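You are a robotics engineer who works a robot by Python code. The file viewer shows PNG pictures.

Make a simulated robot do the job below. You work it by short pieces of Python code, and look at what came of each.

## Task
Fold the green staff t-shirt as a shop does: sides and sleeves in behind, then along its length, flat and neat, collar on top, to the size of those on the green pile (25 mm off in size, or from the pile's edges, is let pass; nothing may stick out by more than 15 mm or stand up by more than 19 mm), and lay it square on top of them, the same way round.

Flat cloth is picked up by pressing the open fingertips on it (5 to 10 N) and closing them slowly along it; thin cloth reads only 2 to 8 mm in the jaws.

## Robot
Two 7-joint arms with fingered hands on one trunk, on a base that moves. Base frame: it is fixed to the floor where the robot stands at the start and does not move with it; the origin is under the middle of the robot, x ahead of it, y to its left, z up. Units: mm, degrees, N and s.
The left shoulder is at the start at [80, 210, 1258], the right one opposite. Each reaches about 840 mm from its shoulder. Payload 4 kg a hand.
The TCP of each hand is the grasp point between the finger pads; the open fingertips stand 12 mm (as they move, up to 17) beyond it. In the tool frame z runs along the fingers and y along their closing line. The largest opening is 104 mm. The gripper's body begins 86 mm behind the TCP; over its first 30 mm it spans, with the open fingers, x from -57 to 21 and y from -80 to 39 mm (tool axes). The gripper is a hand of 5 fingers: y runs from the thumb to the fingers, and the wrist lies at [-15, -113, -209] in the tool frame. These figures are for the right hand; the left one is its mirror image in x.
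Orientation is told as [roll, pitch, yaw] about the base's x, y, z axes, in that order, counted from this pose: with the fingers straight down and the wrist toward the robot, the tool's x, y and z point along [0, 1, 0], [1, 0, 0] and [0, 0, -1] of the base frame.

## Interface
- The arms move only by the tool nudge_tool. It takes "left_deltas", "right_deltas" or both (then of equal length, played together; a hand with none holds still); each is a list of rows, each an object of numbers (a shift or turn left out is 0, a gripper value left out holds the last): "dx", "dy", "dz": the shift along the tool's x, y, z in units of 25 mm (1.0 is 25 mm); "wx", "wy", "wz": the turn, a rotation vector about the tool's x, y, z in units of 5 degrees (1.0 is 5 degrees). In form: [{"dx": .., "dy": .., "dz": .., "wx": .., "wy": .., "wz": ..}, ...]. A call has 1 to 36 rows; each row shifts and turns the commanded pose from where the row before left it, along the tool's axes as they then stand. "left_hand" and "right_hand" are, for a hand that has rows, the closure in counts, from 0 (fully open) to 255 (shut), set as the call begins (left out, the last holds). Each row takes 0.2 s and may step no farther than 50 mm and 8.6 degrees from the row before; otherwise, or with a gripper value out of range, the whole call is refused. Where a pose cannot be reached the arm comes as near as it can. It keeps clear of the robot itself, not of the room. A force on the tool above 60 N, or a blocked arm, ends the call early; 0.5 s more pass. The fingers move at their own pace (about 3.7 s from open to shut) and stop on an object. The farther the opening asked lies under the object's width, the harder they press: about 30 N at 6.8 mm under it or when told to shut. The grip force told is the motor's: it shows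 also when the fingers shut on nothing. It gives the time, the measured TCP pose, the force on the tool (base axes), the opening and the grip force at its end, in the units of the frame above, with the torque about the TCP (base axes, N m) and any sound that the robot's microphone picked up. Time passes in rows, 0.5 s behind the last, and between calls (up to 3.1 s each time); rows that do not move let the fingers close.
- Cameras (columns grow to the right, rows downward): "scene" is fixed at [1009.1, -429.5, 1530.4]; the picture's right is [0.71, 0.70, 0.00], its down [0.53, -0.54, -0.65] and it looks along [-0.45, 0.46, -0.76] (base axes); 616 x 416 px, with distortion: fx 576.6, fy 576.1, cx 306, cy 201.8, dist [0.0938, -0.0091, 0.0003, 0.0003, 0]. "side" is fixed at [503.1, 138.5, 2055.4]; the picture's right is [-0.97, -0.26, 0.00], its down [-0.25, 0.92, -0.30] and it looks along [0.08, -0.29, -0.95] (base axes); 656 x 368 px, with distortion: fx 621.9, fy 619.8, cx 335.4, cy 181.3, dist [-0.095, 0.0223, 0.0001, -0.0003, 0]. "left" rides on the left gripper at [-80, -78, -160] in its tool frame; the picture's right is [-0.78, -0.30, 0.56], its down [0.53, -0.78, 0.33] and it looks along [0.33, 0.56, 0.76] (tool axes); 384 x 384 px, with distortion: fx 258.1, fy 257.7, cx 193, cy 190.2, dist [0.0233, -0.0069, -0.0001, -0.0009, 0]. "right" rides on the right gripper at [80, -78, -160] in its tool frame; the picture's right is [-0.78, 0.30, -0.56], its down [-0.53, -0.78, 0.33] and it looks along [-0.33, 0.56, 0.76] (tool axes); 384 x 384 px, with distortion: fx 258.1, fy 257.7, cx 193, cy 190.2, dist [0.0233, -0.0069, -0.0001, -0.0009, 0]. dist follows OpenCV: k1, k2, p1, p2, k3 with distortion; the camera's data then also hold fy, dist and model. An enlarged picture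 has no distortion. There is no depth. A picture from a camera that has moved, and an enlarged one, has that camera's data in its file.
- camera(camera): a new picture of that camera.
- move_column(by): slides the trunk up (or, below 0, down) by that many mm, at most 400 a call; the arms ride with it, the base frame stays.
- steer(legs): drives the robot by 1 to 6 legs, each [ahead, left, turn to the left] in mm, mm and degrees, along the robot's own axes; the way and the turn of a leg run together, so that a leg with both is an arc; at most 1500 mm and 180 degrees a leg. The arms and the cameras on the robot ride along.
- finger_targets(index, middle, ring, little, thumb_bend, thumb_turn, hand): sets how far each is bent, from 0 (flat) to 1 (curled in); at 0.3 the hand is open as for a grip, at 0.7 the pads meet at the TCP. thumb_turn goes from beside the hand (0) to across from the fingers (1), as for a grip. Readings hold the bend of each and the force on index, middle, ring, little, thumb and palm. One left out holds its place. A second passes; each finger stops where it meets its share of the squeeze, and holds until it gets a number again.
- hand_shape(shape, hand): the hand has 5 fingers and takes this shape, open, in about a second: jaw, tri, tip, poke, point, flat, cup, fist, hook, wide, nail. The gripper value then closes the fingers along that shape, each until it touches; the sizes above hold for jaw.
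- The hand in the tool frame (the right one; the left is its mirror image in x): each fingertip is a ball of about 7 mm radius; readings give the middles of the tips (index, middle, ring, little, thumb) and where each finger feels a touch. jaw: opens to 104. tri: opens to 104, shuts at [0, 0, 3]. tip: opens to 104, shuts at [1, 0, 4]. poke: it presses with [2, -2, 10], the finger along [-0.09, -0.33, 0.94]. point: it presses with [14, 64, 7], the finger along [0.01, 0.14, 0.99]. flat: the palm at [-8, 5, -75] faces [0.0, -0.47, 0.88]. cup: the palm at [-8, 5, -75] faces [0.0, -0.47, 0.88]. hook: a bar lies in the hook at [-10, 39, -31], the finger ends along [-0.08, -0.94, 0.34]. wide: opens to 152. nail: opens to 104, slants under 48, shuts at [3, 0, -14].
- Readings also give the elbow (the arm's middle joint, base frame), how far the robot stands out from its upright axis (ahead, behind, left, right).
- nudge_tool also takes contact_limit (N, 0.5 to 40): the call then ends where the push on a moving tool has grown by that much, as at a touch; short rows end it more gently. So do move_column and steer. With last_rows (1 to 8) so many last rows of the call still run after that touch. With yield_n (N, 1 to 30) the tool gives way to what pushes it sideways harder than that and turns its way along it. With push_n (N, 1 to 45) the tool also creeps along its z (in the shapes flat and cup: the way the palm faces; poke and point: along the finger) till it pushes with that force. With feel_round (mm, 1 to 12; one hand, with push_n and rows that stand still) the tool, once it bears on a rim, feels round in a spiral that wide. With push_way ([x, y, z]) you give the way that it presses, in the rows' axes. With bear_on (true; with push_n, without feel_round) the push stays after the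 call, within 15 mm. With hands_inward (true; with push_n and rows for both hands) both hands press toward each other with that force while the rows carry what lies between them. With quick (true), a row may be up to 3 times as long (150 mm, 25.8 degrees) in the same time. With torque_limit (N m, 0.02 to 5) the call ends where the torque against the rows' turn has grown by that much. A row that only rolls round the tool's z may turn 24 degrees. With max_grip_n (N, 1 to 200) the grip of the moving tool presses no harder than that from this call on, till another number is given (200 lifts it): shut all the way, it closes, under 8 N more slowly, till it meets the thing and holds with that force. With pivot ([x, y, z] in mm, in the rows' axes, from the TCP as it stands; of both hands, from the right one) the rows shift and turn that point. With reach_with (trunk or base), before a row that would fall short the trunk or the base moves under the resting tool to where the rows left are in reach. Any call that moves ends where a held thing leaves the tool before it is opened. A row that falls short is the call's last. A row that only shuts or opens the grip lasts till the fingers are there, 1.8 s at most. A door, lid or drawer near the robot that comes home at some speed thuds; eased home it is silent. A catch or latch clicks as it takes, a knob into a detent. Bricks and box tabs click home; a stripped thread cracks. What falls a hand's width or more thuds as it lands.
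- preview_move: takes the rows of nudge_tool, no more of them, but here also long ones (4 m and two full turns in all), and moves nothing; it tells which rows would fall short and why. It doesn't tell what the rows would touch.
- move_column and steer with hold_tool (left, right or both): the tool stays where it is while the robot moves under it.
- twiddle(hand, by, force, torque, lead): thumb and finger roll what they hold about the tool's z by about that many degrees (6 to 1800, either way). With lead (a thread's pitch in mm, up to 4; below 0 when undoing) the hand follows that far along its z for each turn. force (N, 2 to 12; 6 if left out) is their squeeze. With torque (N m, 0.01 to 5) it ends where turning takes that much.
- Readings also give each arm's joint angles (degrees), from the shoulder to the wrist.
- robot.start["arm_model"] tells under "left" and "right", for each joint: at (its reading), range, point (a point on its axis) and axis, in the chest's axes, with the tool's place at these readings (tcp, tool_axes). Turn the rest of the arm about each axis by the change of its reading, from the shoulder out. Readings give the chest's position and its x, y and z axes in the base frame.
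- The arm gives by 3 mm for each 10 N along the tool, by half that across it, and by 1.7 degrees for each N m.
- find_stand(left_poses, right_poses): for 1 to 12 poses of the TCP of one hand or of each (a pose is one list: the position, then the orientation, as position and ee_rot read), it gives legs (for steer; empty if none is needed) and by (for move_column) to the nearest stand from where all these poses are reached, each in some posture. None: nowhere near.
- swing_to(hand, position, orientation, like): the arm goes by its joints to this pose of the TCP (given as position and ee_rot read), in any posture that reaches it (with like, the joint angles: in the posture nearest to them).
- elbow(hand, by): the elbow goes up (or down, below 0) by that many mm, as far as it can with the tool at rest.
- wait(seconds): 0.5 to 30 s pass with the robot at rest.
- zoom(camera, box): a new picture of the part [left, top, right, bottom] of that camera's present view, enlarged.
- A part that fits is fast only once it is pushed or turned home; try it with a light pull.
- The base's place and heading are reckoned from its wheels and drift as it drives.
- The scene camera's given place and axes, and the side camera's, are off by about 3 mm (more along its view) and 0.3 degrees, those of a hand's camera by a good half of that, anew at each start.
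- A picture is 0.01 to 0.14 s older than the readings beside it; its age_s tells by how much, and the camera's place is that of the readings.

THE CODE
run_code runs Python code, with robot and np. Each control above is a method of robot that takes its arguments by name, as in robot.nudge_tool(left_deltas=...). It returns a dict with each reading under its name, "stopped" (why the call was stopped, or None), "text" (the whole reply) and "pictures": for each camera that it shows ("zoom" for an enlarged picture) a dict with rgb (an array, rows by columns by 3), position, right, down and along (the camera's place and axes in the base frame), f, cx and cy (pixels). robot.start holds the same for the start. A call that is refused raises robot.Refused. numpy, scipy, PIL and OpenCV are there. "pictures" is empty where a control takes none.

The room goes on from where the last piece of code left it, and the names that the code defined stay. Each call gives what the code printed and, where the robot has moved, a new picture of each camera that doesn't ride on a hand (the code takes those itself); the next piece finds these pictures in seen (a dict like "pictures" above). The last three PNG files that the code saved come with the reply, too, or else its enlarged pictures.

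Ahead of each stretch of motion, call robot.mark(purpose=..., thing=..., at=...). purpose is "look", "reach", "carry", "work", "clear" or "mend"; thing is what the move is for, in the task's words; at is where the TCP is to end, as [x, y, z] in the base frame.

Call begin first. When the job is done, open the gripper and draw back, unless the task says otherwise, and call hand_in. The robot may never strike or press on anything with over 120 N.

Request:
begin()

```text
The code runs in /workdir/runs/start0.
clock: 0.0
left_position: [553.8, 129.5, 1031.7]
left_ee_rot: [0.0, 0.1, 0.0]
left_wrist_force: [0.0, 0.0, 0.0]
left_moment: [0.0, 0.0, 0.0]
left_width: 103.7
left_grip_force: 0.1
left_shape: jaw
left_bend: [0.3, 0.3, 0.3, 0.3, 0.3, 0.97]
left_finger forces: [0.0, 0.0, 0.1, 0.0, 0.1, 0.1]
left_fingertips: [[-6.1, 57.5, 2.9], [10.7, 60.1, 3.7], [28.3, 59.9, -1.0], [42.8, 56.5, -18.8], [0.0, -58.8, 2.4]]
left_joint angles: [-6.5, 38.7, -5.0, 97.8, -3.8, -100.0, 9.6]
left_elbow: [251.0, 192.0, 1011.0]
right_position: [345.2, -252.4, 1020.2]
right_ee_rot: [0.0, 0.0, 0.0]
right_wrist_force: [0.0, 0.0, 0.0]
right_moment: [0.0, 0.0, 0.0]
right_width: 103.7
right_grip_force: 0.0
right_shape: jaw
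right_bend: [0.3, 0.3, 0.3, 0.3, 0.3, 0.97]
right_finger forces: [0.0, 0.0, 0.0, 0.1, 0.0, 0.0]
right_fingertips: [[6.1, 57.5, 3.0], [-10.9, 58.9, 4.2], [-28.0, 59.1, 0.3], [-43.6, 56.4, -19.7], [-0.1, -59.3, 2.3]]
right_joint angles: [85.8, 25.6, -71.3, 141.1, 30.1, -106.2, 11.8]
right_elbow: [70.0, -335.0, 984.0]
trunk travel left (down, up): [-633.0, 207.0]
robot x, y, heading: [-4.2, -0.8, -0.1]
stands out: [630.0, 270.0, 280.0, 400.0]
chest position: [2.6, -0.7, 1257.6]
chest axes: [[1.0, 0.0, -0.0021], [0.0, 1.0, 0.0005], [0.0021, -0.0005, 1.0]]
at 0 s; pictures: scene, side
```

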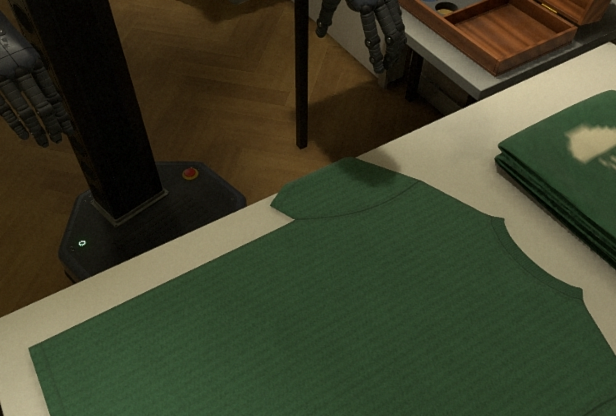

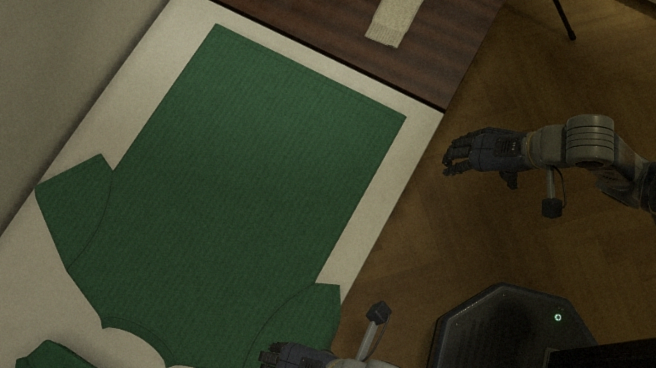

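```python
import json, os
from PIL import Image
print(os.getcwd())
for k,v in robot.start.items():
    if k=='pictures':
        for c,p in v.items(): print(c,{a:b for a,b in p.items() if a!='rgb'})
    elif k!='text': print(k,v)
L=robot.camera(camera='left'); R=robot.camera(camera='right')
print(L['text'])
pl=L['pictures']['left']; pr=R['pictures']['right']
for p in (pl,pr): print({a:b for a,b in p.items() if a!='rgb'})
Image.fromarray(pl['rgb']).resize((768,768),Image.LANCZOS).save('l.png')
Image.fromarray(pr['rgb']).resize((768,768),Image.LANCZOS).save('r.png')
```

```text
/workdir/runs/start0
stopped None
clock 0.0
left_position [553.8, 129.5, 1031.7]
left_ee_rot [0.0, 0.1, 0.0]
left_wrist_force [0.0, 0.0, 0.0]
left_moment [0.0, 0.0, 0.0]
left_width 103.7
left_grip_force 0.1
left_shape jaw
left_bend [0.3, 0.3, 0.3, 0.3, 0.3, 0.97]
left_finger forces [0.0, 0.0, 0.1, 0.0, 0.1, 0.1]
left_fingertips [[-6.1, 57.5, 2.9], [10.7, 60.1, 3.7], [28.3, 59.9, -1.0], [42.8, 56.5, -18.8], [0.0, -58.8, 2.4]]
left_joint angles [-6.5, 38.7, -5.0, 97.8, -3.8, -100.0, 9.6]
left_elbow [251.0, 192.0, 1011.0]
right_position [345.2, -252.4, 1020.2]
right_ee_rot [0.0, 0.0, 0.0]
right_wrist_force [0.0, 0.0, 0.0]
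right_moment [0.0, 0.0, 0.0]
right_width 103.7
right_grip_force 0.0
right_shape jaw
right_bend [0.3, 0.3, 0.3, 0.3, 0.3, 0.97]
right_finger forces [0.0, 0.0, 0.0, 0.1, 0.0, 0.0]
right_fingertips [[6.1, 57.5, 3.0], [-10.9, 58.9, 4.2], [-28.0, 59.1, 0.3], [-43.6, 56.4, -19.7], [-0.1, -59.3, 2.3]]
right_joint angles [85.8, 25.6, -71.3, 141.1, 30.1, -106.2, 11.8]
right_elbow [70.0, -335.0, 984.0]
trunk travel left (down, up) [-633.0, 207.0]
robot x, y, heading [-4.2, -0.8, -0.1]
stands out [630.0, 270.0, 280.0, 400.0]
chest position [2.6, -0.7, 1257.6]
chest axes [[1.0, 0.0, -0.0021], [0.0, 1.0, 0.0005], [0.0021, -0.0005, 1.0]]
scene {'position': array([1009.1, -429.5, 1530.4]), 'right': array([0.7128, 0.7013, 0.    ]), 'down': array([ 0.5343, -0.5431, -0.6477]), 'along': array([-0.4542,  0.4617, -0.7619]), 'f': 576.6, 'cx': 306.0, 'cy': 201.8, 'fy': 576.1, 'dist': array([ 0.0938, -0.0091,  0.0003,  0.0003,  0.    ]), 'model': 'radial', 'age_s': 0.031}
right {'position': array([ 267.8, -171.8, 1180.4]), 'right': array([ 0.2969, -0.7766,  0.5557]), 'down': array([-0.7767, -0.5349, -0.3326]), 'along': array([ 0.5555, -0.3328, -0.762 ]), 'f': 258.1, 'cx': 193.0, 'cy': 190.2, 'fy': 257.7, 'dist': array([ 0.0233, -0.0069, -0.0001, -0.0009,  0.    ]), 'model': 'radial', 'age_s': 0.027}
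left {'position': array([ 476.2,   49.6, 1191.9]), 'right': array([-0.2958, -0.776 , -0.557 ]), 'down': array([-0.778 ,  0.534 , -0.3309]), 'along': array([ 0.5543,  0.3354, -0.7617]), 'f': 258.1, 'cx': 193.0, 'cy': 190.2, 'fy': 257.7, 'dist': array([ 0.0233, -0.0069, -0.0001, -0.0009,  0.    ]), 'model': 'radial', 'age_s': 0.049}
side {'position': array([ 503.1,  138.5, 2055.4]), 'right': array([-0.9656, -0.2601,  0.    ]), 'down': array([-0.2479,  0.9202, -0.3031]), 'along': array([ 0.0788, -0.2927, -0.953 ]), 'f': 621.9, 'cx': 335.4, 'cy': 181.3, 'fy': 619.8, 'dist': array([-0.095 ,  0.0223,  0.0001, -0.0003,  0.    ]), 'model': 'radial', 'age_s': 0.026}
arm_model {'left': {'at': [-6.49, 38.73, -5.04, 97.82, -3.8, -100.01, 9.61], 'range': [[-107.0, 107.0], [-66.0, 124.0], [-147.0, 147.0], [2.0, 147.0], [-164.0, 164.0], [-115.0, 115.0], [-172.0, 172.0]], 'point': [[77.3, 210.7, 70.1], [77.4, 210.7, 0.1], [133.5, 204.3, -69.9], [249.2, 192.8, -246.0], [299.0, 179.0, -162.7], [435.5, 145.7, -14.8], [477.7, 145.7, -70.6]], 'axis': [[-0.0021, 0.0005, 1.0], [-0.113, -0.9936, 0.0003], [-0.6232, 0.0711, 0.7788], [-0.1805, -0.9821, -0.0548], [-0.6691, 0.1634, -0.725], [-0.1323, -0.9861, -0.1001], [-0.6039, 0.0001, 0.797]], 'slides': [False, False, False, False, False, False, False], 'tcp': [549.5, 130.6, -223.7], 'tool_axes': [[-0.0008, 1.0, -0.0007], [1.0, 0.0008, 0.0026], [0.0026, -0.0007, -1.0]]}, 'right': {'at': [85.82, 25.57, -71.27, 141.07, 30.1, -106.16, 11.81], 'range': [[-107.0, 107.0], [-66.0, 124.0], [-147.0, 147.0], [2.0, 147.0], [-164.0, 164.0], [-115.0, 115.0], [-172.0, 172.0]], 'point': [[77.3, -209.3, 70.4], [77.4, -209.3, 0.4], [80.4, -248.1, -80.8], [68.1, -334.2, -273.0], [108.4, -306.4, -188.0], [226.9, -266.2, -26.9], [269.2, -266.2, -82.6]], 'axis': [[0.0021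, -0.0005, -1.0], [-0.9973, -0.0729, -0.002], [0.0333, -0.4309, -0.9018], [-0.2588, -0.8752, 0.4087], [0.5806, 0.1972, 0.7899], [0.1633, -0.9787, 0.1243], [0.6045, -0.0003, -0.7966]], 'slides': [False, False, False, False, False, False, False], 'tcp': [341.0, -251.3, -235.7], 'tool_axes': [[-0.0002, 1.0, -0.0005], [1.0, 0.0002, 0.0034], [0.0034, -0.0005, -1.0]]}}
taken
{'position': array([ 476.2,   49.6, 1191.9]), 'right': array([-0.2958, -0.776 , -0.557 ]), 'down': array([-0.778 ,  0.534 , -0.3309]), 'along': array([ 0.5543,  0.3354, -0.7617]), 'f': 258.1, 'cx': 193.0, 'cy': 190.2, 'fy': 257.7, 'dist': array([ 0.0233, -0.0069, -0.0001, -0.0009,  0.    ]), 'model': 'radial', 'age_s': 0.049}
{'position': array([ 267.8, -171.8, 1180.4]), 'right': array([ 0.2969, -0.7766,  0.5557]), 'down': array([-0.7767, -0.5349, -0.3326]), 'along': array([ 0.5555, -0.3328, -0.762 ]), 'f': 258.1, 'cx': 193.0, 'cy': 190.2, 'fy': 257.7, 'dist': array([ 0.0233, -0.0069, -0.0001, -0.0009,  0.    ]), 'model': 'radial', 'age_s': 0.027}
at 0 s; pictures: l.png, r.png
```

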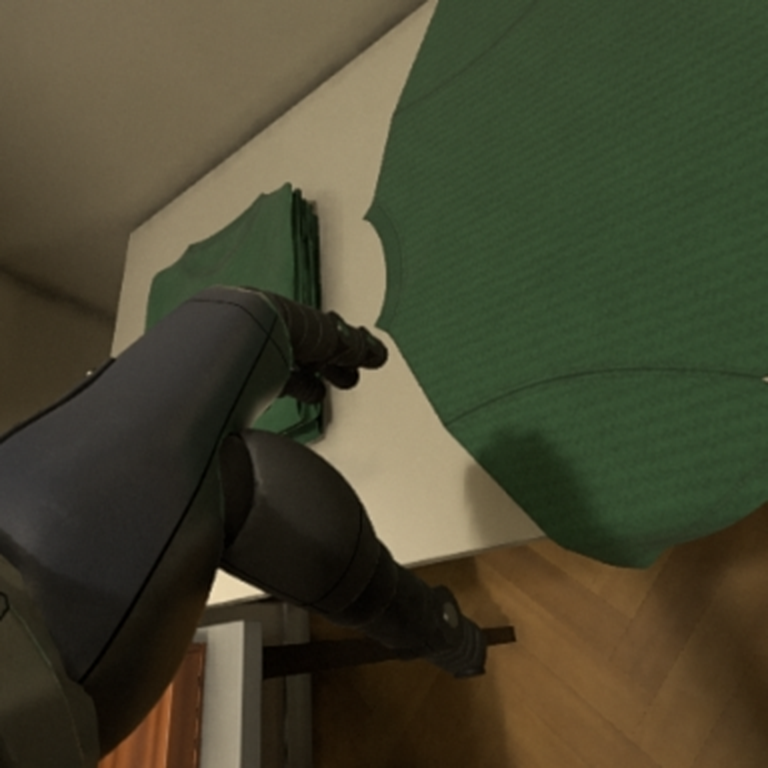

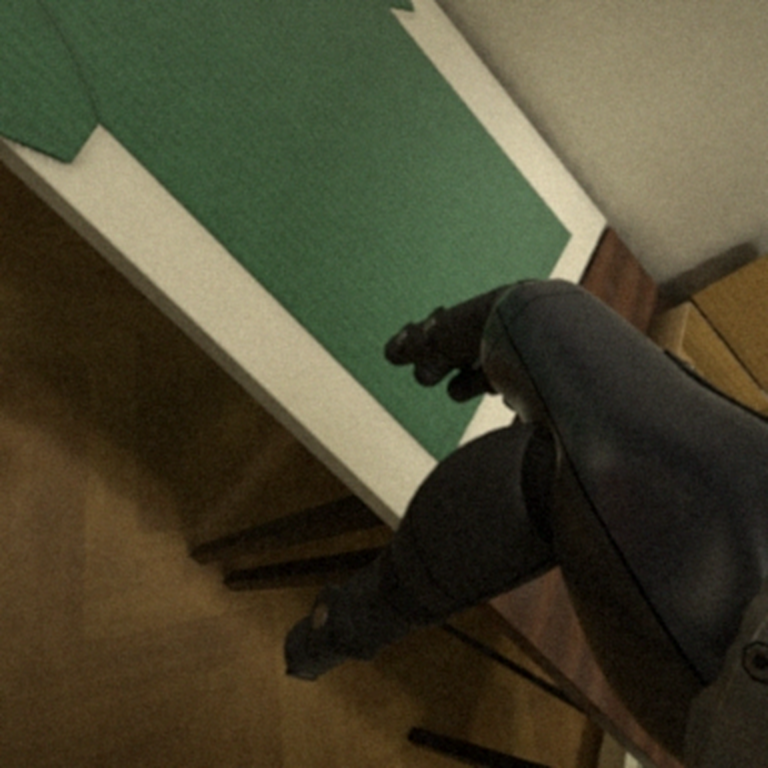

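```python
import cv2
def K(p): return np.array([[p['f'],0,p['cx']],[0,p.get('fy',p['f']),p['cy']],[0,0,1.]])
def Dd(p): 
    d=p.get('dist',None)
    return np.zeros(5) if d is None else np.array(d,float)
def Rm(p): return np.array([p['right'],p['down'],p['along']],float)
def ray(p,u,v):
    n=cv2.undistortPoints(np.array([[[u,v]]],float),K(p),Dd(p))[0,0]
    d=Rm(p).T@np.array([n[0],n[1],1.]); return np.array(p['position'],float),d/np.linalg.norm(d)
def onz(p,u,v,z):
    o,d=ray(p,u,v); return o+d*(z-o[2])/d[2]
def proj(p,X):
    X=np.atleast_2d(np.array(X,float)); c=(X-p['position'])@Rm(p).T
    x=c[:,0]/c[:,2]; y=c[:,1]/c[:,2]; k1,k2,p1,p2,k3=Dd(p); r2=x*x+y*y
    g=1+k1*r2+k2*r2*r2+k3*r2**3
    xd=x*g+2*p1*x*y+p2*(r2+2*x*x); yd=y*g+p1*(r2+2*y*y)+2*p2*x*y
    out=np.stack([p['f']*xd+p['cx'],p.get('fy',p['f'])*yd+p['cy']],1)
    out[(c[:,2]<=0)|(r2>2.5)]=-1000
    return out
def tri(obs):
    A=np.zeros((3,3));b=np.zeros(3);rs=[]
    for p,u,v in obs:
        o,d=ray(p,u,v);M=np.eye(3)-np.outer(d,d);A+=M;b+=M@o;rs.append((o,M))
    X=np.linalg.solve(A,b); return X,[round(float(np.linalg.norm(M@(X-o))),1) for o,M in rs]
def ortho(p,z,xr=(350,1350),yr=(-700,800),s=1.0,grid=100,gain=1.0):
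    # picture: up=+x, left=+y
    xs=np.arange(xr[1],xr[0],-1/s); ys=np.arange(yr[1],yr[0],-1/s)
    Y,X=np.meshgrid(ys,xs)
    uv=proj(p,np.stack([X.ravel(),Y.ravel(),np.full(X.size,z)],1)).astype(np.float32)
    im=cv2.remap(p['rgb'],uv[:,0].reshape(X.shape),uv[:,1].reshape(X.shape),cv2.INTER_CUBIC)
    im=np.clip(im.astype(float)*gain,0,255).astype(np.uint8)
    if grid:
        ov=im.copy()
        for x in range(int(np.ceil(xr[0]/grid)*grid),int(xr[1])+1,grid):
            r=int(round((xr[1]-x)*s)); cv2.line(ov,(0,r),(im.shape[1],r),(255,255,0),1)
        for y in range(int(np.ceil(yr[0]/grid)*grid),int(yr[1])+1,grid):
            c=int(round((yr[1]-y)*s)); cv2.line(ov,(c,0),(c,im.shape[0]),(255,255,0),1)
        im=cv2.addWeighted(ov,0.3,im,0.7,0)
        for x in range(int(np.ceil(xr[0]/grid)*grid),int(xr[1])+1,grid):
            r=int(round((xr[1]-x)*s)); cv2.putText(im,str(x),(2,r-2),0,0.4,(255,255,255),1)
        for y in range(int(np.ceil(yr[0]/grid)*grid),int(yr[1])+1,grid):
            c=int(round((yr[1]-y)*s)); cv2.putText(im,str(y),(c+2,12),0,0.4,(255,255,255),1)
    return im
def save(im,n): Image.fromarray(im).save(n)
sc0=robot.start['pictures']['scene']; sd0=robot.start['pictures']['side']
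pl0=pl; pr0=pr
print(tri([(sc0,29,348),(sd0,406,117)]))
print(tri([(sc0,503,218),(sd0,166,366),(pl0,380/2,327/2)]))
print(tri([(sc0,582,289),(sd0,103,328),(pl0,364/2,217/2)]))
print(tri([(sc0,294,219),(sd0,314,283),(pr0,50,62)]))
z1=robot.zoom(camera='scene',box=[456,70,616,290])['pictures']['zoom']
print({a:b for a,b in z1.items() if a!='rgb'},z1['rgb'].shape)
save(z1['rgb'],'z1.png')
z2=robot.zoom(camera='left',box=[40,70,200,240])['pictures']['zoom']
save(z2['rgb'],'z2.png')
z3=robot.zoom(camera='side',box=[0,268,200,368])['pictures']['zoom']
save(z3['rgb'],'z3.png')
```

```text
(array([ 495.19398078, -429.36090131,  806.49058217]), [1.4, 1.4])
(array([825.08174121, 207.66689854, 801.49246537]), [1.8, 3.0, 2.6])
(array([974.3174299 , 172.17282917, 803.58722758]), [0.5, 0.6, 0.4])
(array([589.89680493, -26.74412596, 805.46643996]), [3.1, 2.1, 2.4])
{'position': array([1009.1, -429.5, 1530.4]), 'right': array([0.7128, 0.7013, 0.    ]), 'down': array([ 0.5343, -0.5431, -0.6477]), 'along': array([-0.4542,  0.4617, -0.7619]), 'f': 1102.8, 'cx': 14.0, 'cy': 249.6, 'age_s': 0.031} (417, 616, 3)
at 0 s; pictures: z1.png, z2.png, z3.png
```

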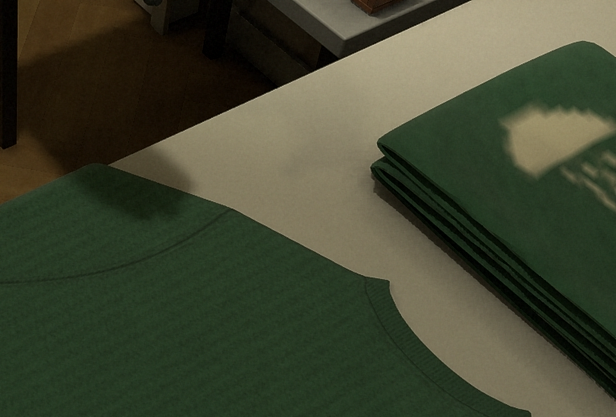

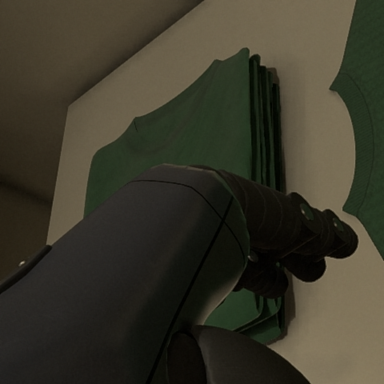

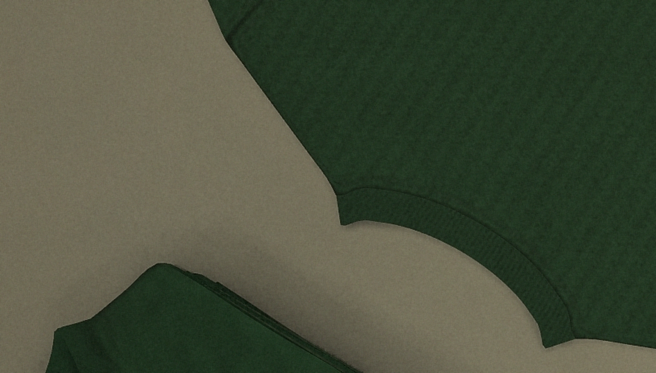

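```python
ZT=803
a=ortho(sd0,ZT,xr=(300,1400),yr=(-750,850),s=0.7,gain=1.6); b=ortho(sc0,ZT,xr=(300,1400),yr=(-750,850),s=0.7,gain=1.4); c=ortho(pl0,ZT,xr=(300,1400),yr=(-750,850),s=0.7,gain=1.4)
save(a,'a.png');save(b,'b.png');save(c,'c.png')
```

```text
at 0 s; pictures: a.png, b.png, c.png
```

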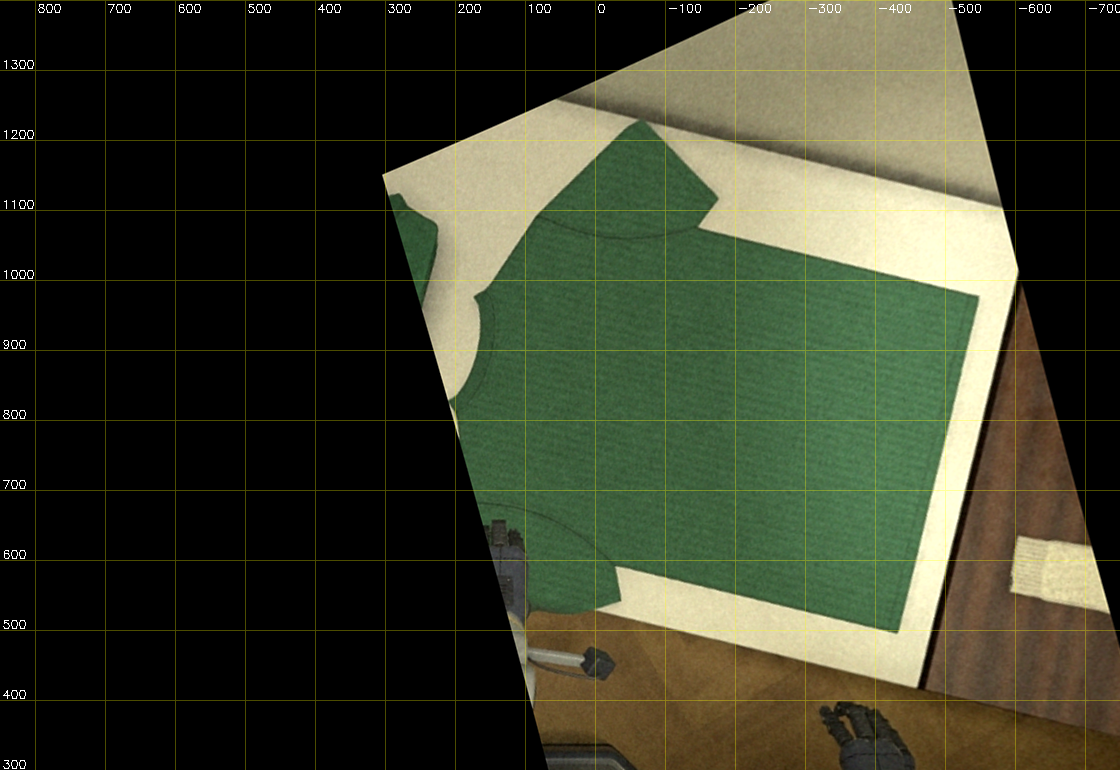

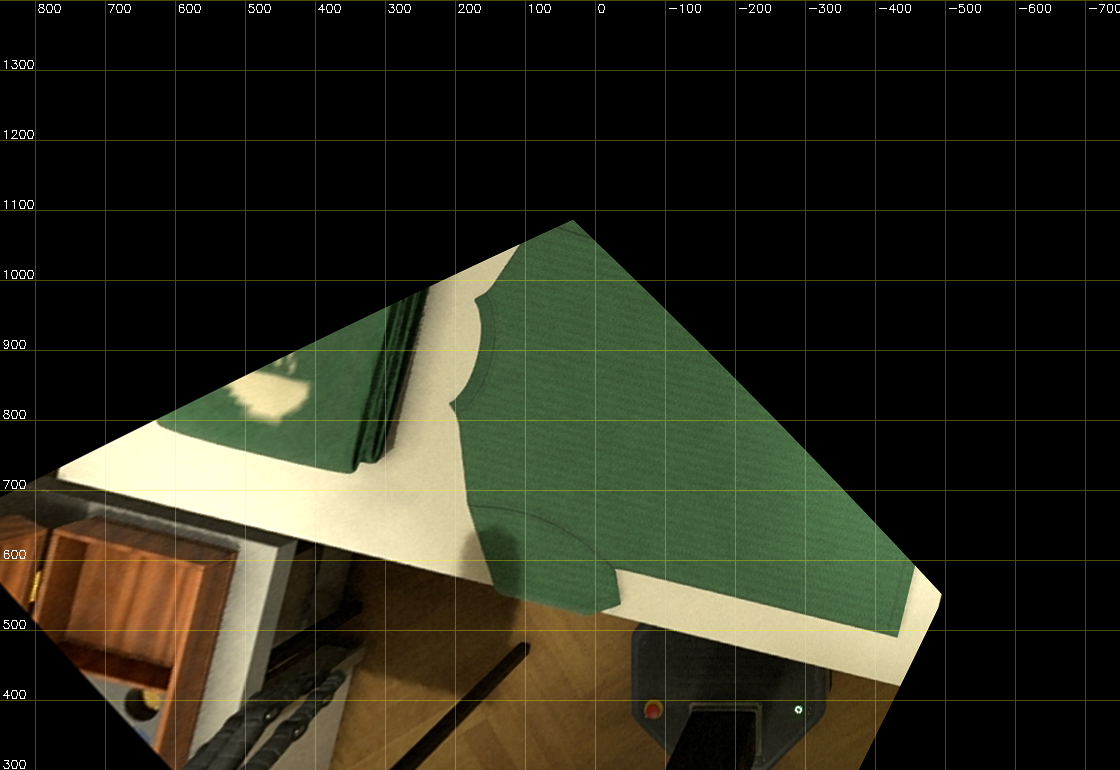

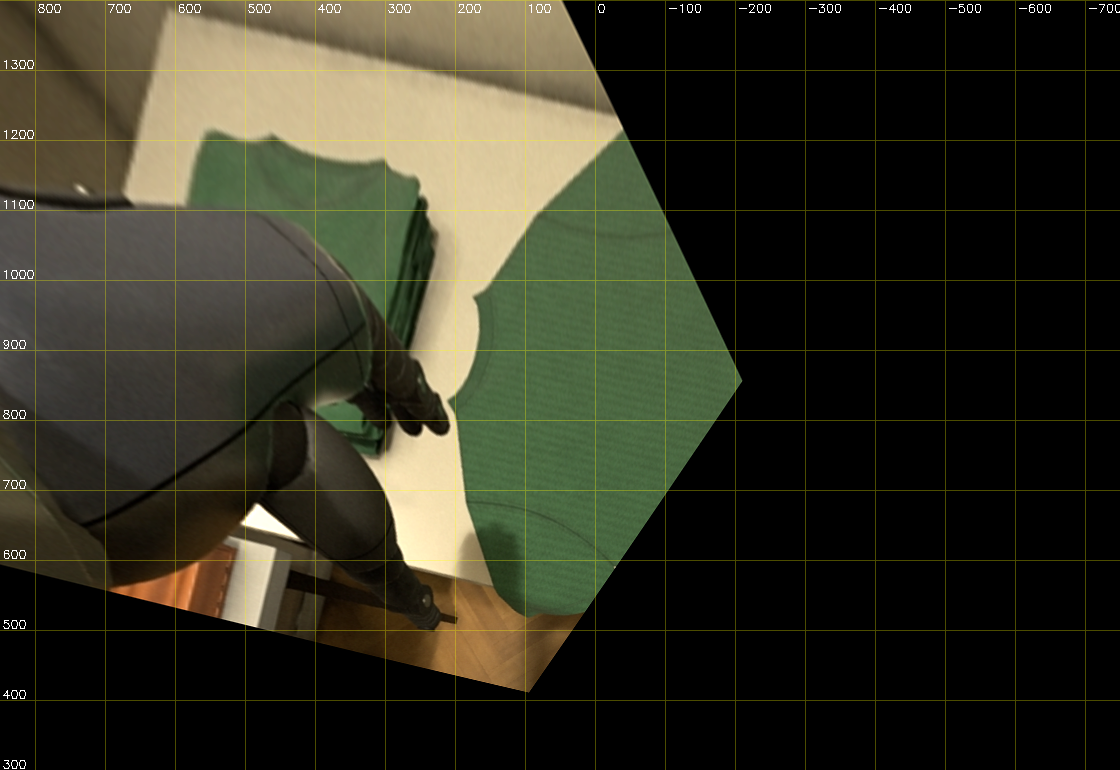

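```python
TH=np.radians(-13.6)
EU=np.array([np.cos(TH),np.sin(TH),0]); EV=np.array([-np.sin(TH),np.cos(TH),0]); EZ=np.array([0,0,1.])
RT=np.array([EU,EV,EZ]).T   # table->base
def B(u,v,z): return RT@np.array([u,v,z],float)
def T(X): return RT.T@np.array(X,float)
def orthoT(ps,z,ur=(400,1300),vr=(-450,1000),s=1.0,grid=50,gain=1.0,lab=100):
    us=np.arange(ur[1],ur[0],-1/s); vs=np.arange(vr[1],vr[0],-1/s)
    V,U=np.meshgrid(vs,us)
    P=np.stack([U.ravel(),V.ravel(),np.full(U.size,z)],1)@RT.T
    if isinstance(ps,dict): ps=[ps]
    im=np.zeros(U.shape+(3,),np.uint8)
    for p in ps:
        uv=proj(p,P).astype(np.float32); mx=uv[:,0].reshape(U.shape); my=uv[:,1].reshape(U.shape)
        t=cv2.remap(p['rgb'],mx,my,cv2.INTER_CUBIC)
        h,w=p['rgb'].shape[:2]; m=(mx>1)&(mx<w-2)&(my>1)&(my<h-2); im[m]=t[m]
    im=np.clip(im.astype(float)*gain,0,255).astype(np.uint8)
    if grid:
        ov=im.copy()
        for x in range(int(np.ceil(ur[0]/grid)*grid),int(ur[1])+1,grid):
            r=int(round((ur[1]-x)*s)); cv2.line(ov,(0,r),(im.shape[1],r),(255,255,0) if x%lab==0 else (0,200,255),1)
        for y in range(int(np.ceil(vr[0]/grid)*grid),int(vr[1])+1,grid):
            c=int(round((vr[1]-y)*s)); cv2.line(ov,(c,0),(c,im.shape[0]),(255,255,0) if y%lab==0 else (0,200,255),1)
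        im=cv2.addWeighted(ov,0.22,im,0.78,0)
        for x in range(int(np.ceil(ur[0]/lab)*lab),int(ur[1])+1,lab):
            r=int(round((ur[1]-x)*s)); cv2.putText(im,str(x),(2,r-2),0,0.4,(255,60,60),1)
        for y in range(int(np.ceil(vr[0]/lab)*lab),int(vr[1])+1,lab):
            c=int(round((vr[1]-y)*s)); cv2.putText(im,str(y),(c+2,12),0,0.4,(255,60,60),1)
    return im
def zoom(c,box): return robot.zoom(camera=c,box=list(box))['pictures']['zoom']
def tiles(c,n=2):
    W,H={'scene':(616,416),'side':(656,368),'left':(384,384),'right':(384,384)}[c]
    out=[]
    for i in range(n):
        for j in range(n):
            out.append(zoom(c,[max(0,i*W/n-8),max(0,j*H/n-8),min(W,(i+1)*W/n+8),min(H,(j+1)*H/n+8)]))
    return out
sdT0=tiles('side',3); scT0=tiles('scene',3); plT0=tiles('left',3)
save(orthoT([sd0]+sdT0,ZT,ur=(430,1280),vr=(-420,620),s=1.2,gain=1.7),'a.png')
save(orthoT([sc0]+scT0,ZT,ur=(430,1280),vr=(-420,1000),s=1.0,gain=1.4),'b.png')
save(orthoT([pl0]+plT0,ZT+45,ur=(600,1200),vr=(380,950),s=1.6,gain=1.5),'c.png')
for n,(u,v) in dict(leg=(302,147),leg2=(411,100)).items(): print(n,T(onz(sc0,u,v,0)))
print('grey corner',tri([(sc0,470,97),(pl0,245/2,622/2)]))
```

```text
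leg [-2.62536767e+02  6.37750533e+02 -2.27373675e-13]
leg2 [-259.77357455 1157.13520208    0.        ]
grey corner (array([611.30134279, 440.1874141 , 802.06049589]), [10.0, 10.0])
at 0 s; pictures: a.png, b.png, c.png
```

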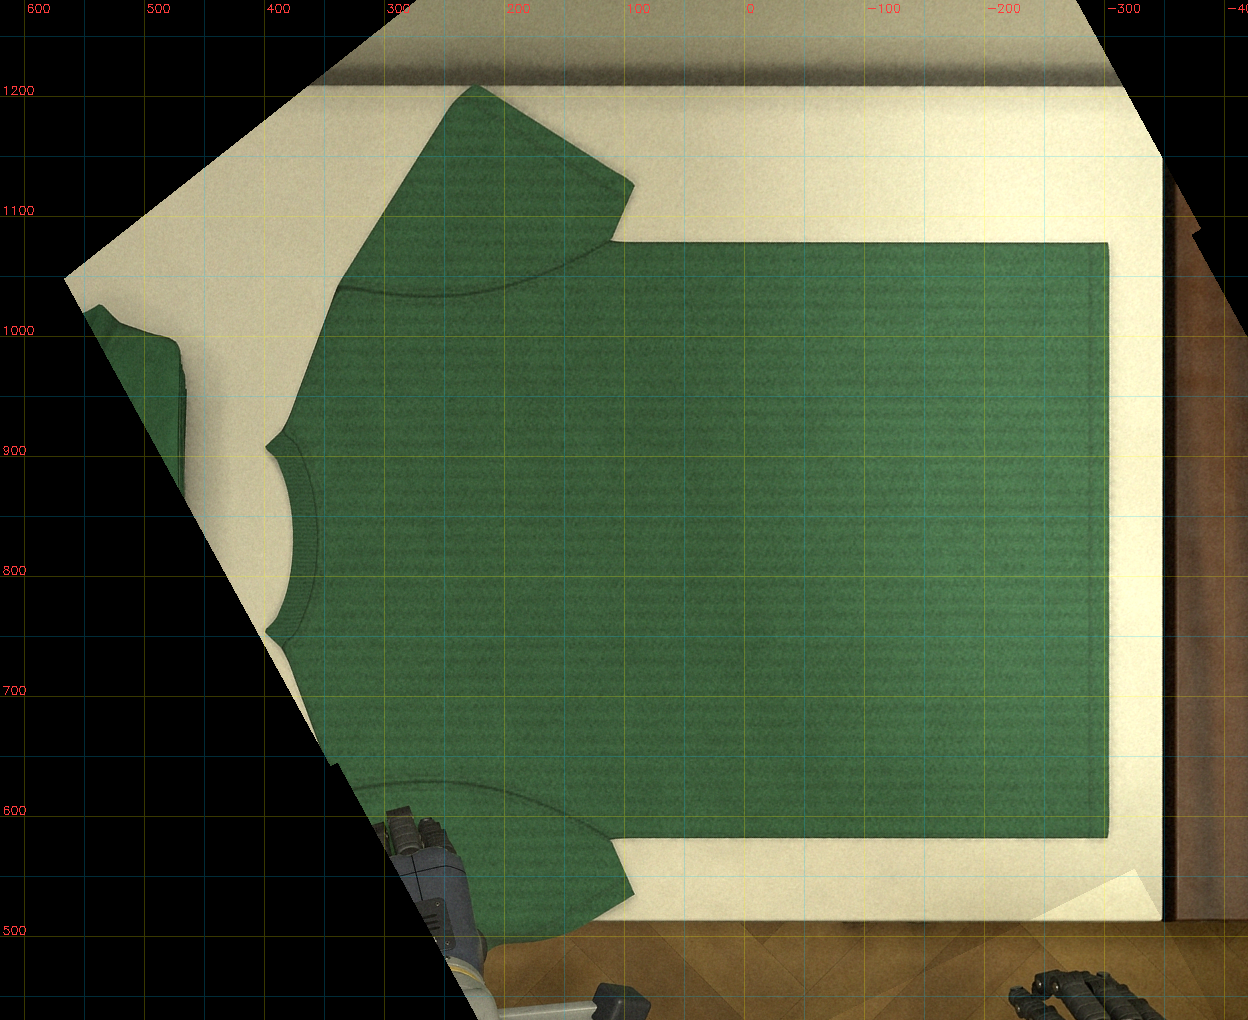

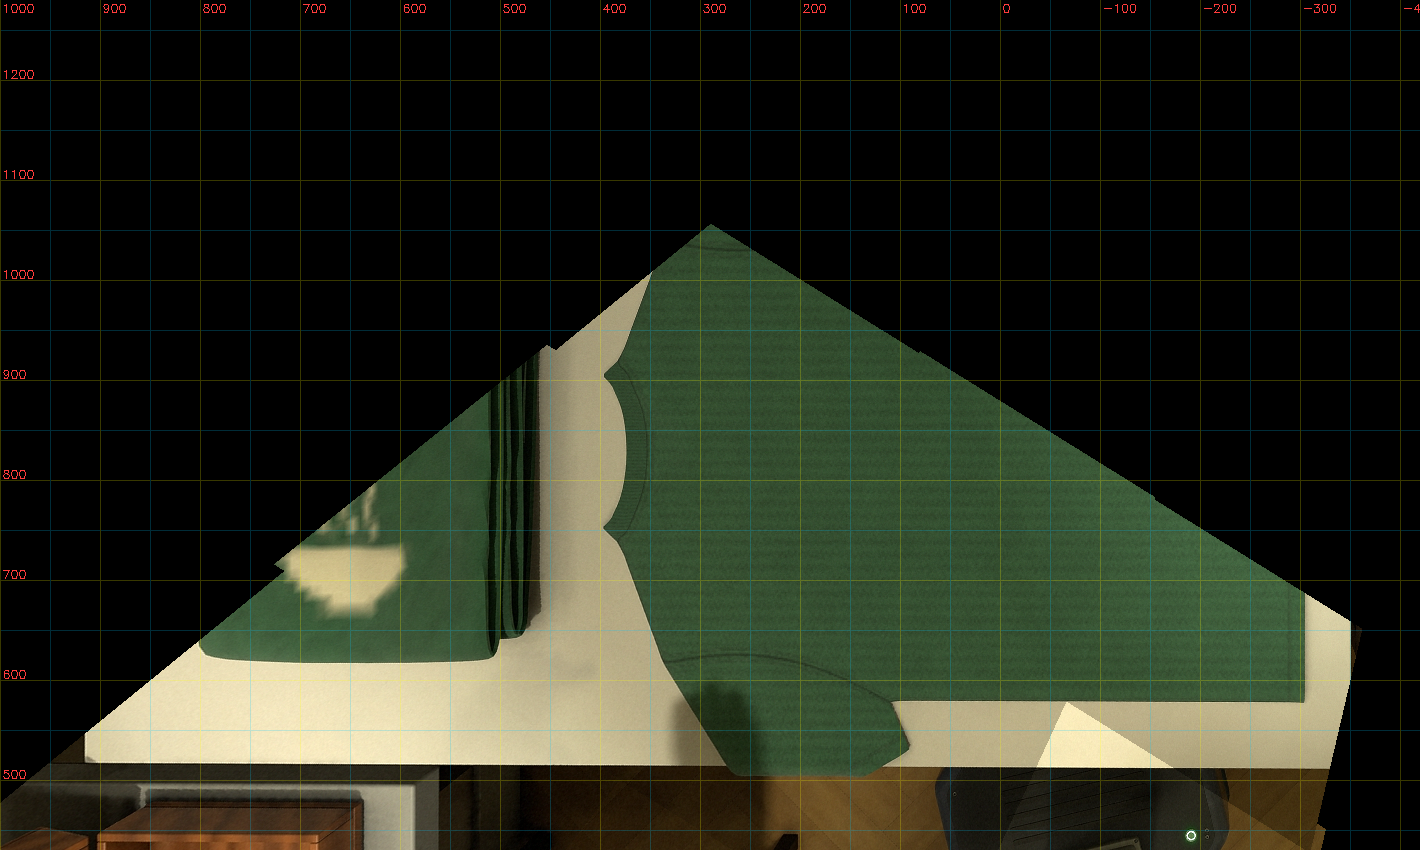

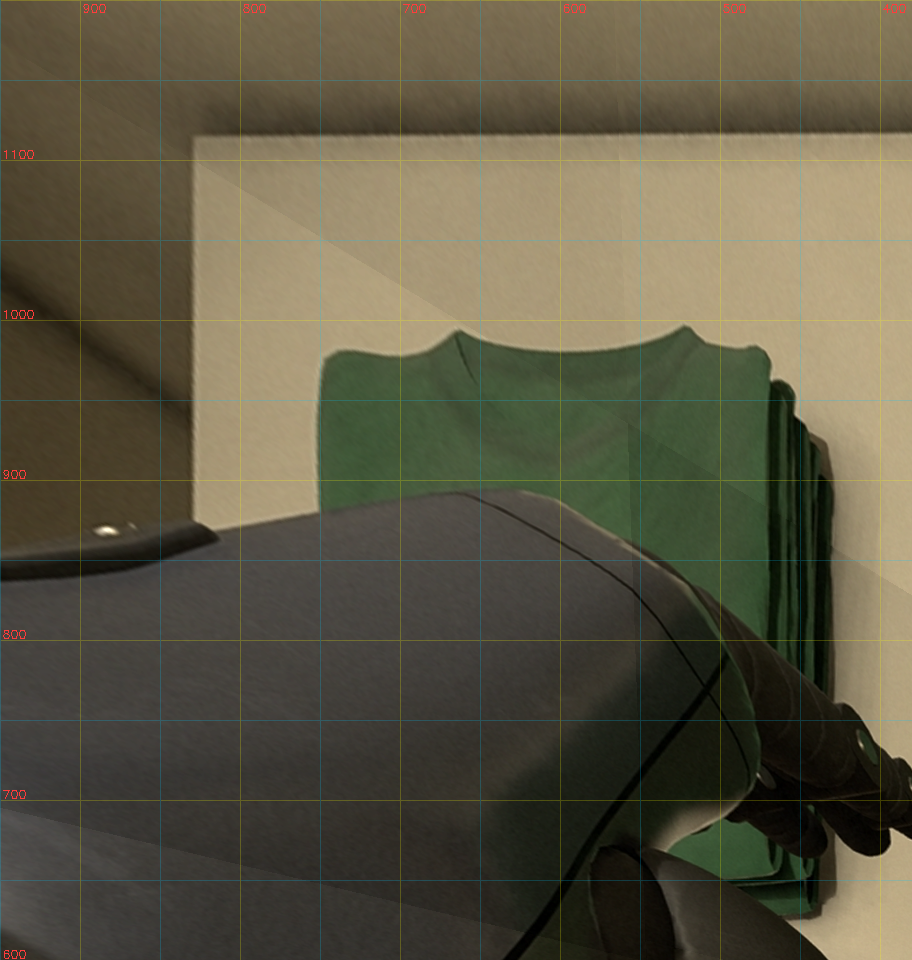

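```python
def up(p,k=1.5,g=1.8):
    return np.clip(cv2.resize(p['rgb'],None,fx=k,fy=k,interpolation=cv2.INTER_CUBIC).astype(float)*g,0,255).astype(np.uint8)
za=zoom('scene',[480,80,616,200]); zb=zoom('left',[120,180,180,240]); zc=zoom('left',[110,75,175,140])
save(up(za,2),'a.png'); save(up(zb,2),'b.png'); save(up(zc,2),'c.png')
```

```text
at 0 s; pictures: a.png, b.png, c.png
```

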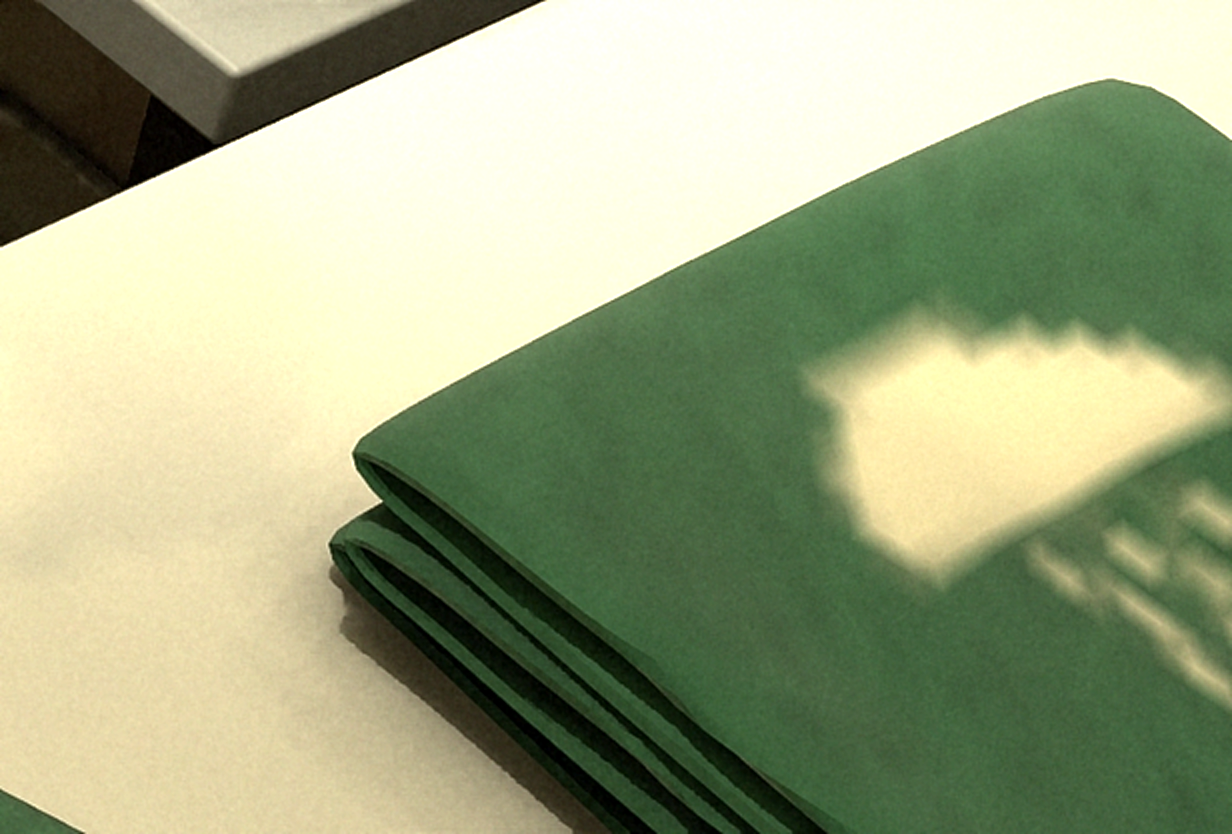

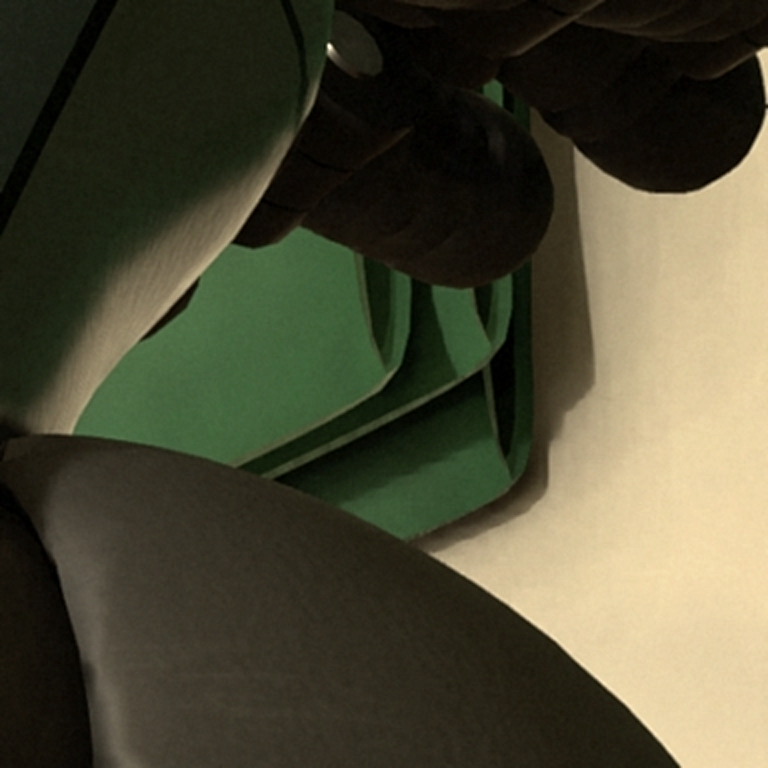

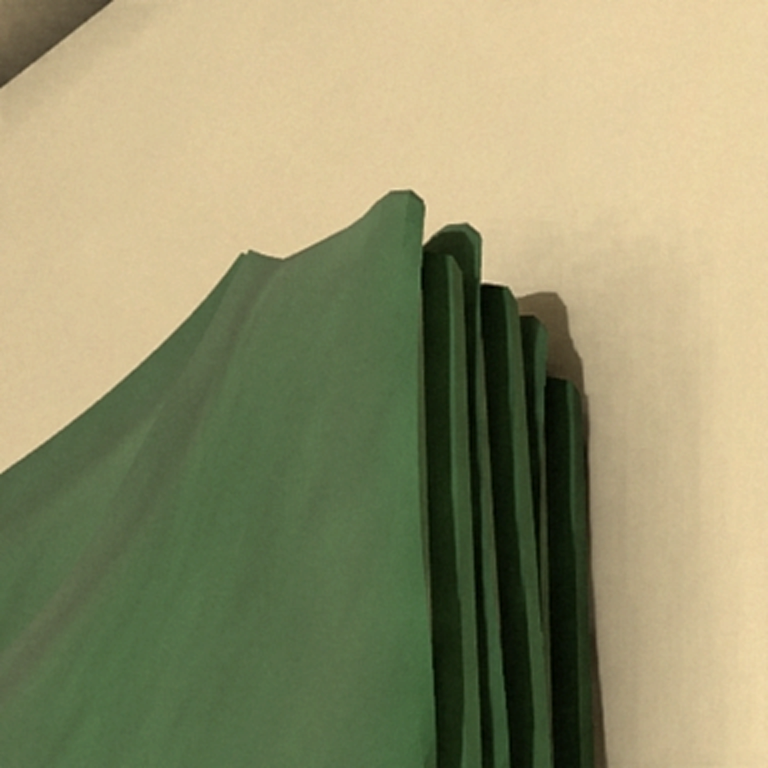

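```python
def TT(obs):
    X,r=tri(obs); return np.round(T(X),1),r
print('top near right',TT([(za,357/2,455/2),(zb,390/2,378/2)]))
print('bottom near right',TT([(za,335/2,545/2),(zb,513/2,483/2)]))
print('collar tip right',TT([(z3,56,329),(zc,248/2,252/2)]))
print('far right corner',TT([(z3,160,264),(zc,405/2,192/2)]))
for z in (845,850,855,860):
    print(z,'near left',np.round(T(onz(za,1115/2,82/2,z))),'near right',np.round(T(onz(za,357/2,455/2,z))),'far left',np.round(T(onz(z2,93,153,z))),'collar L',np.round(T(onz(z2,135,118,z))))
zg=zoom('left',[90,290,170,384]); save(up(zg,2,1.3),'a.png')
zs=zoom('scene',[250,0,616,160]); save(up(zs,2,2.2),'b.png')
zr=zoom('right',[60,200,384,384]); save(up(zr,2,2.5),'c.png')
```

```text
top near right (array([654.2, 464.8, 848.4]), [0.2, 0.2])
bottom near right (array([650.6, 474.1, 809.6]), [0.2, 0.2])
collar tip right (array([1009.5,  528.3,  839.3]), [0.6, 0.6])
far right corner (array([970.2, 465.3, 855.3]), [1.4, 1.4])
845 near left [654. 738. 845.] near right [652. 468. 845.] far left [986. 752. 845.] collar L [997. 667. 845.]
850 near left [657. 731. 850.] near right [655. 463. 850.] far left [978. 744. 850.] collar L [989. 660. 850.]
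855 near left [660. 724. 855.] near right [658. 458. 855.] far left [971. 735. 855.] collar L [981. 653. 855.]
860 near left [663. 718. 860.] near right [662. 454. 860.] far left [963. 727. 860.] collar L [973. 645. 860.]
at 0 s; pictures: a.png, b.png, c.png
```

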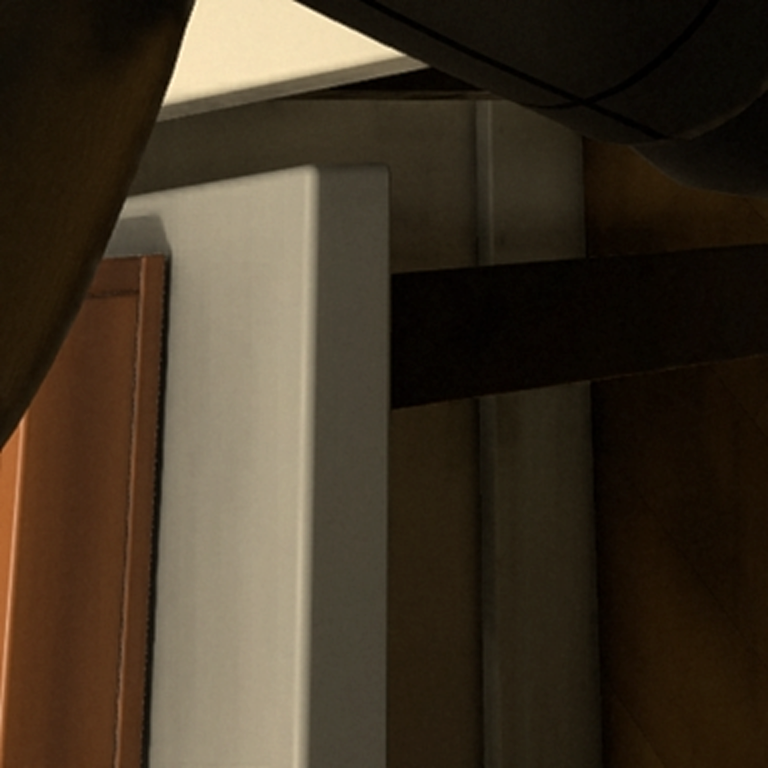

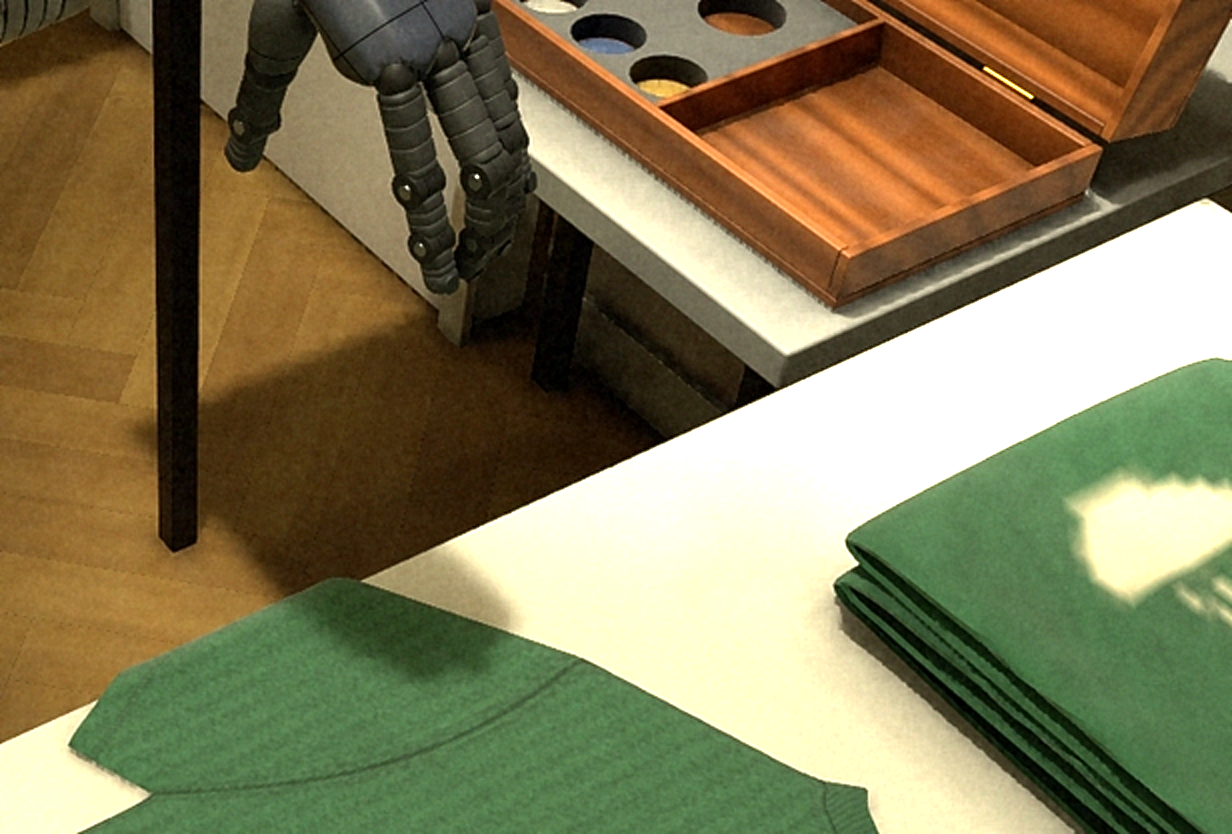

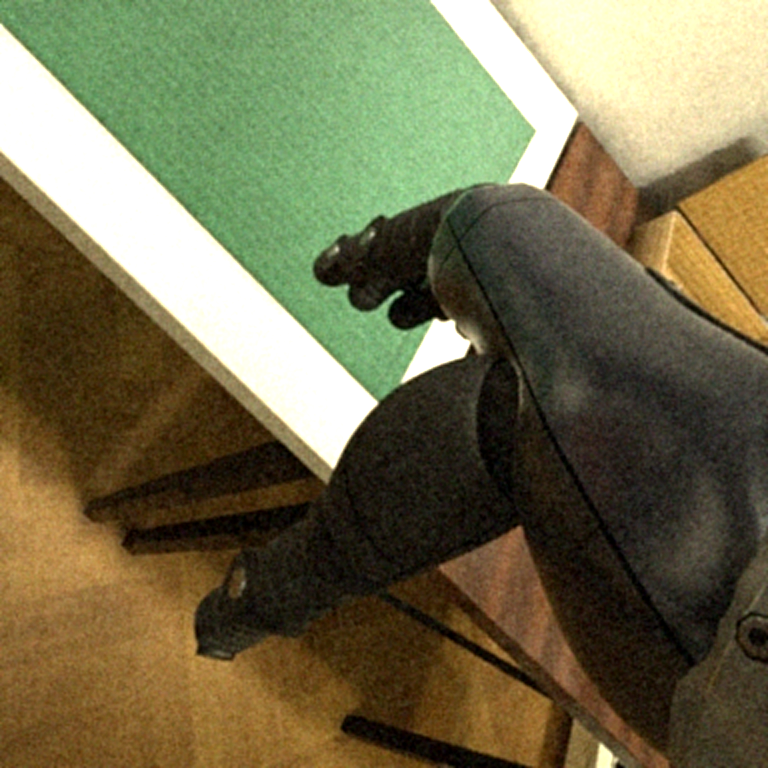

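```python
print('grey corner',TT([(za,237/2,76/2),(zg,317/2,168/2)]))
print('box corner',TT([(zs,836/2,305/2),(zg,168/2,258/2)]))
print('legs',[np.round(T(onz(zr,u/2,v/2,0))) for u,v in [(88,512),(127,543),(345,725)]])
print('grey legs',np.round(T(onz(pl0,512/2,633/2,0))),np.round(T(onz(zs,177/2,548/2,0))))
save(np.hstack([ortho(sd0,150,xr=(-350,400),yr=(-400,400),s=0.8,gain=3),ortho(sc0,150,xr=(-350,400),yr=(-400,400),s=0.8,gain=3)]),'a.png')
save(orthoT([pr0],0,ur=(300,1300),vr=(-900,600),s=0.7,gain=3),'b.png')
save(up(zoom('scene',[0,0,300,300]),2,2.8),'c.png')
```

```text
grey corner (array([492.5, 591.4, 798.8]), [0.1, 0.1])
box corner (array([477.6, 640. , 803.9]), [1.4, 1.4])
legs [array([ 554., -298.,    0.]), array([ 557., -389.,    0.]), array([ 559., -969.,    0.])]
grey legs [456. 633.   0.] [-258.  633.    0.]
at 0 s; pictures: a.png, b.png, c.png
```

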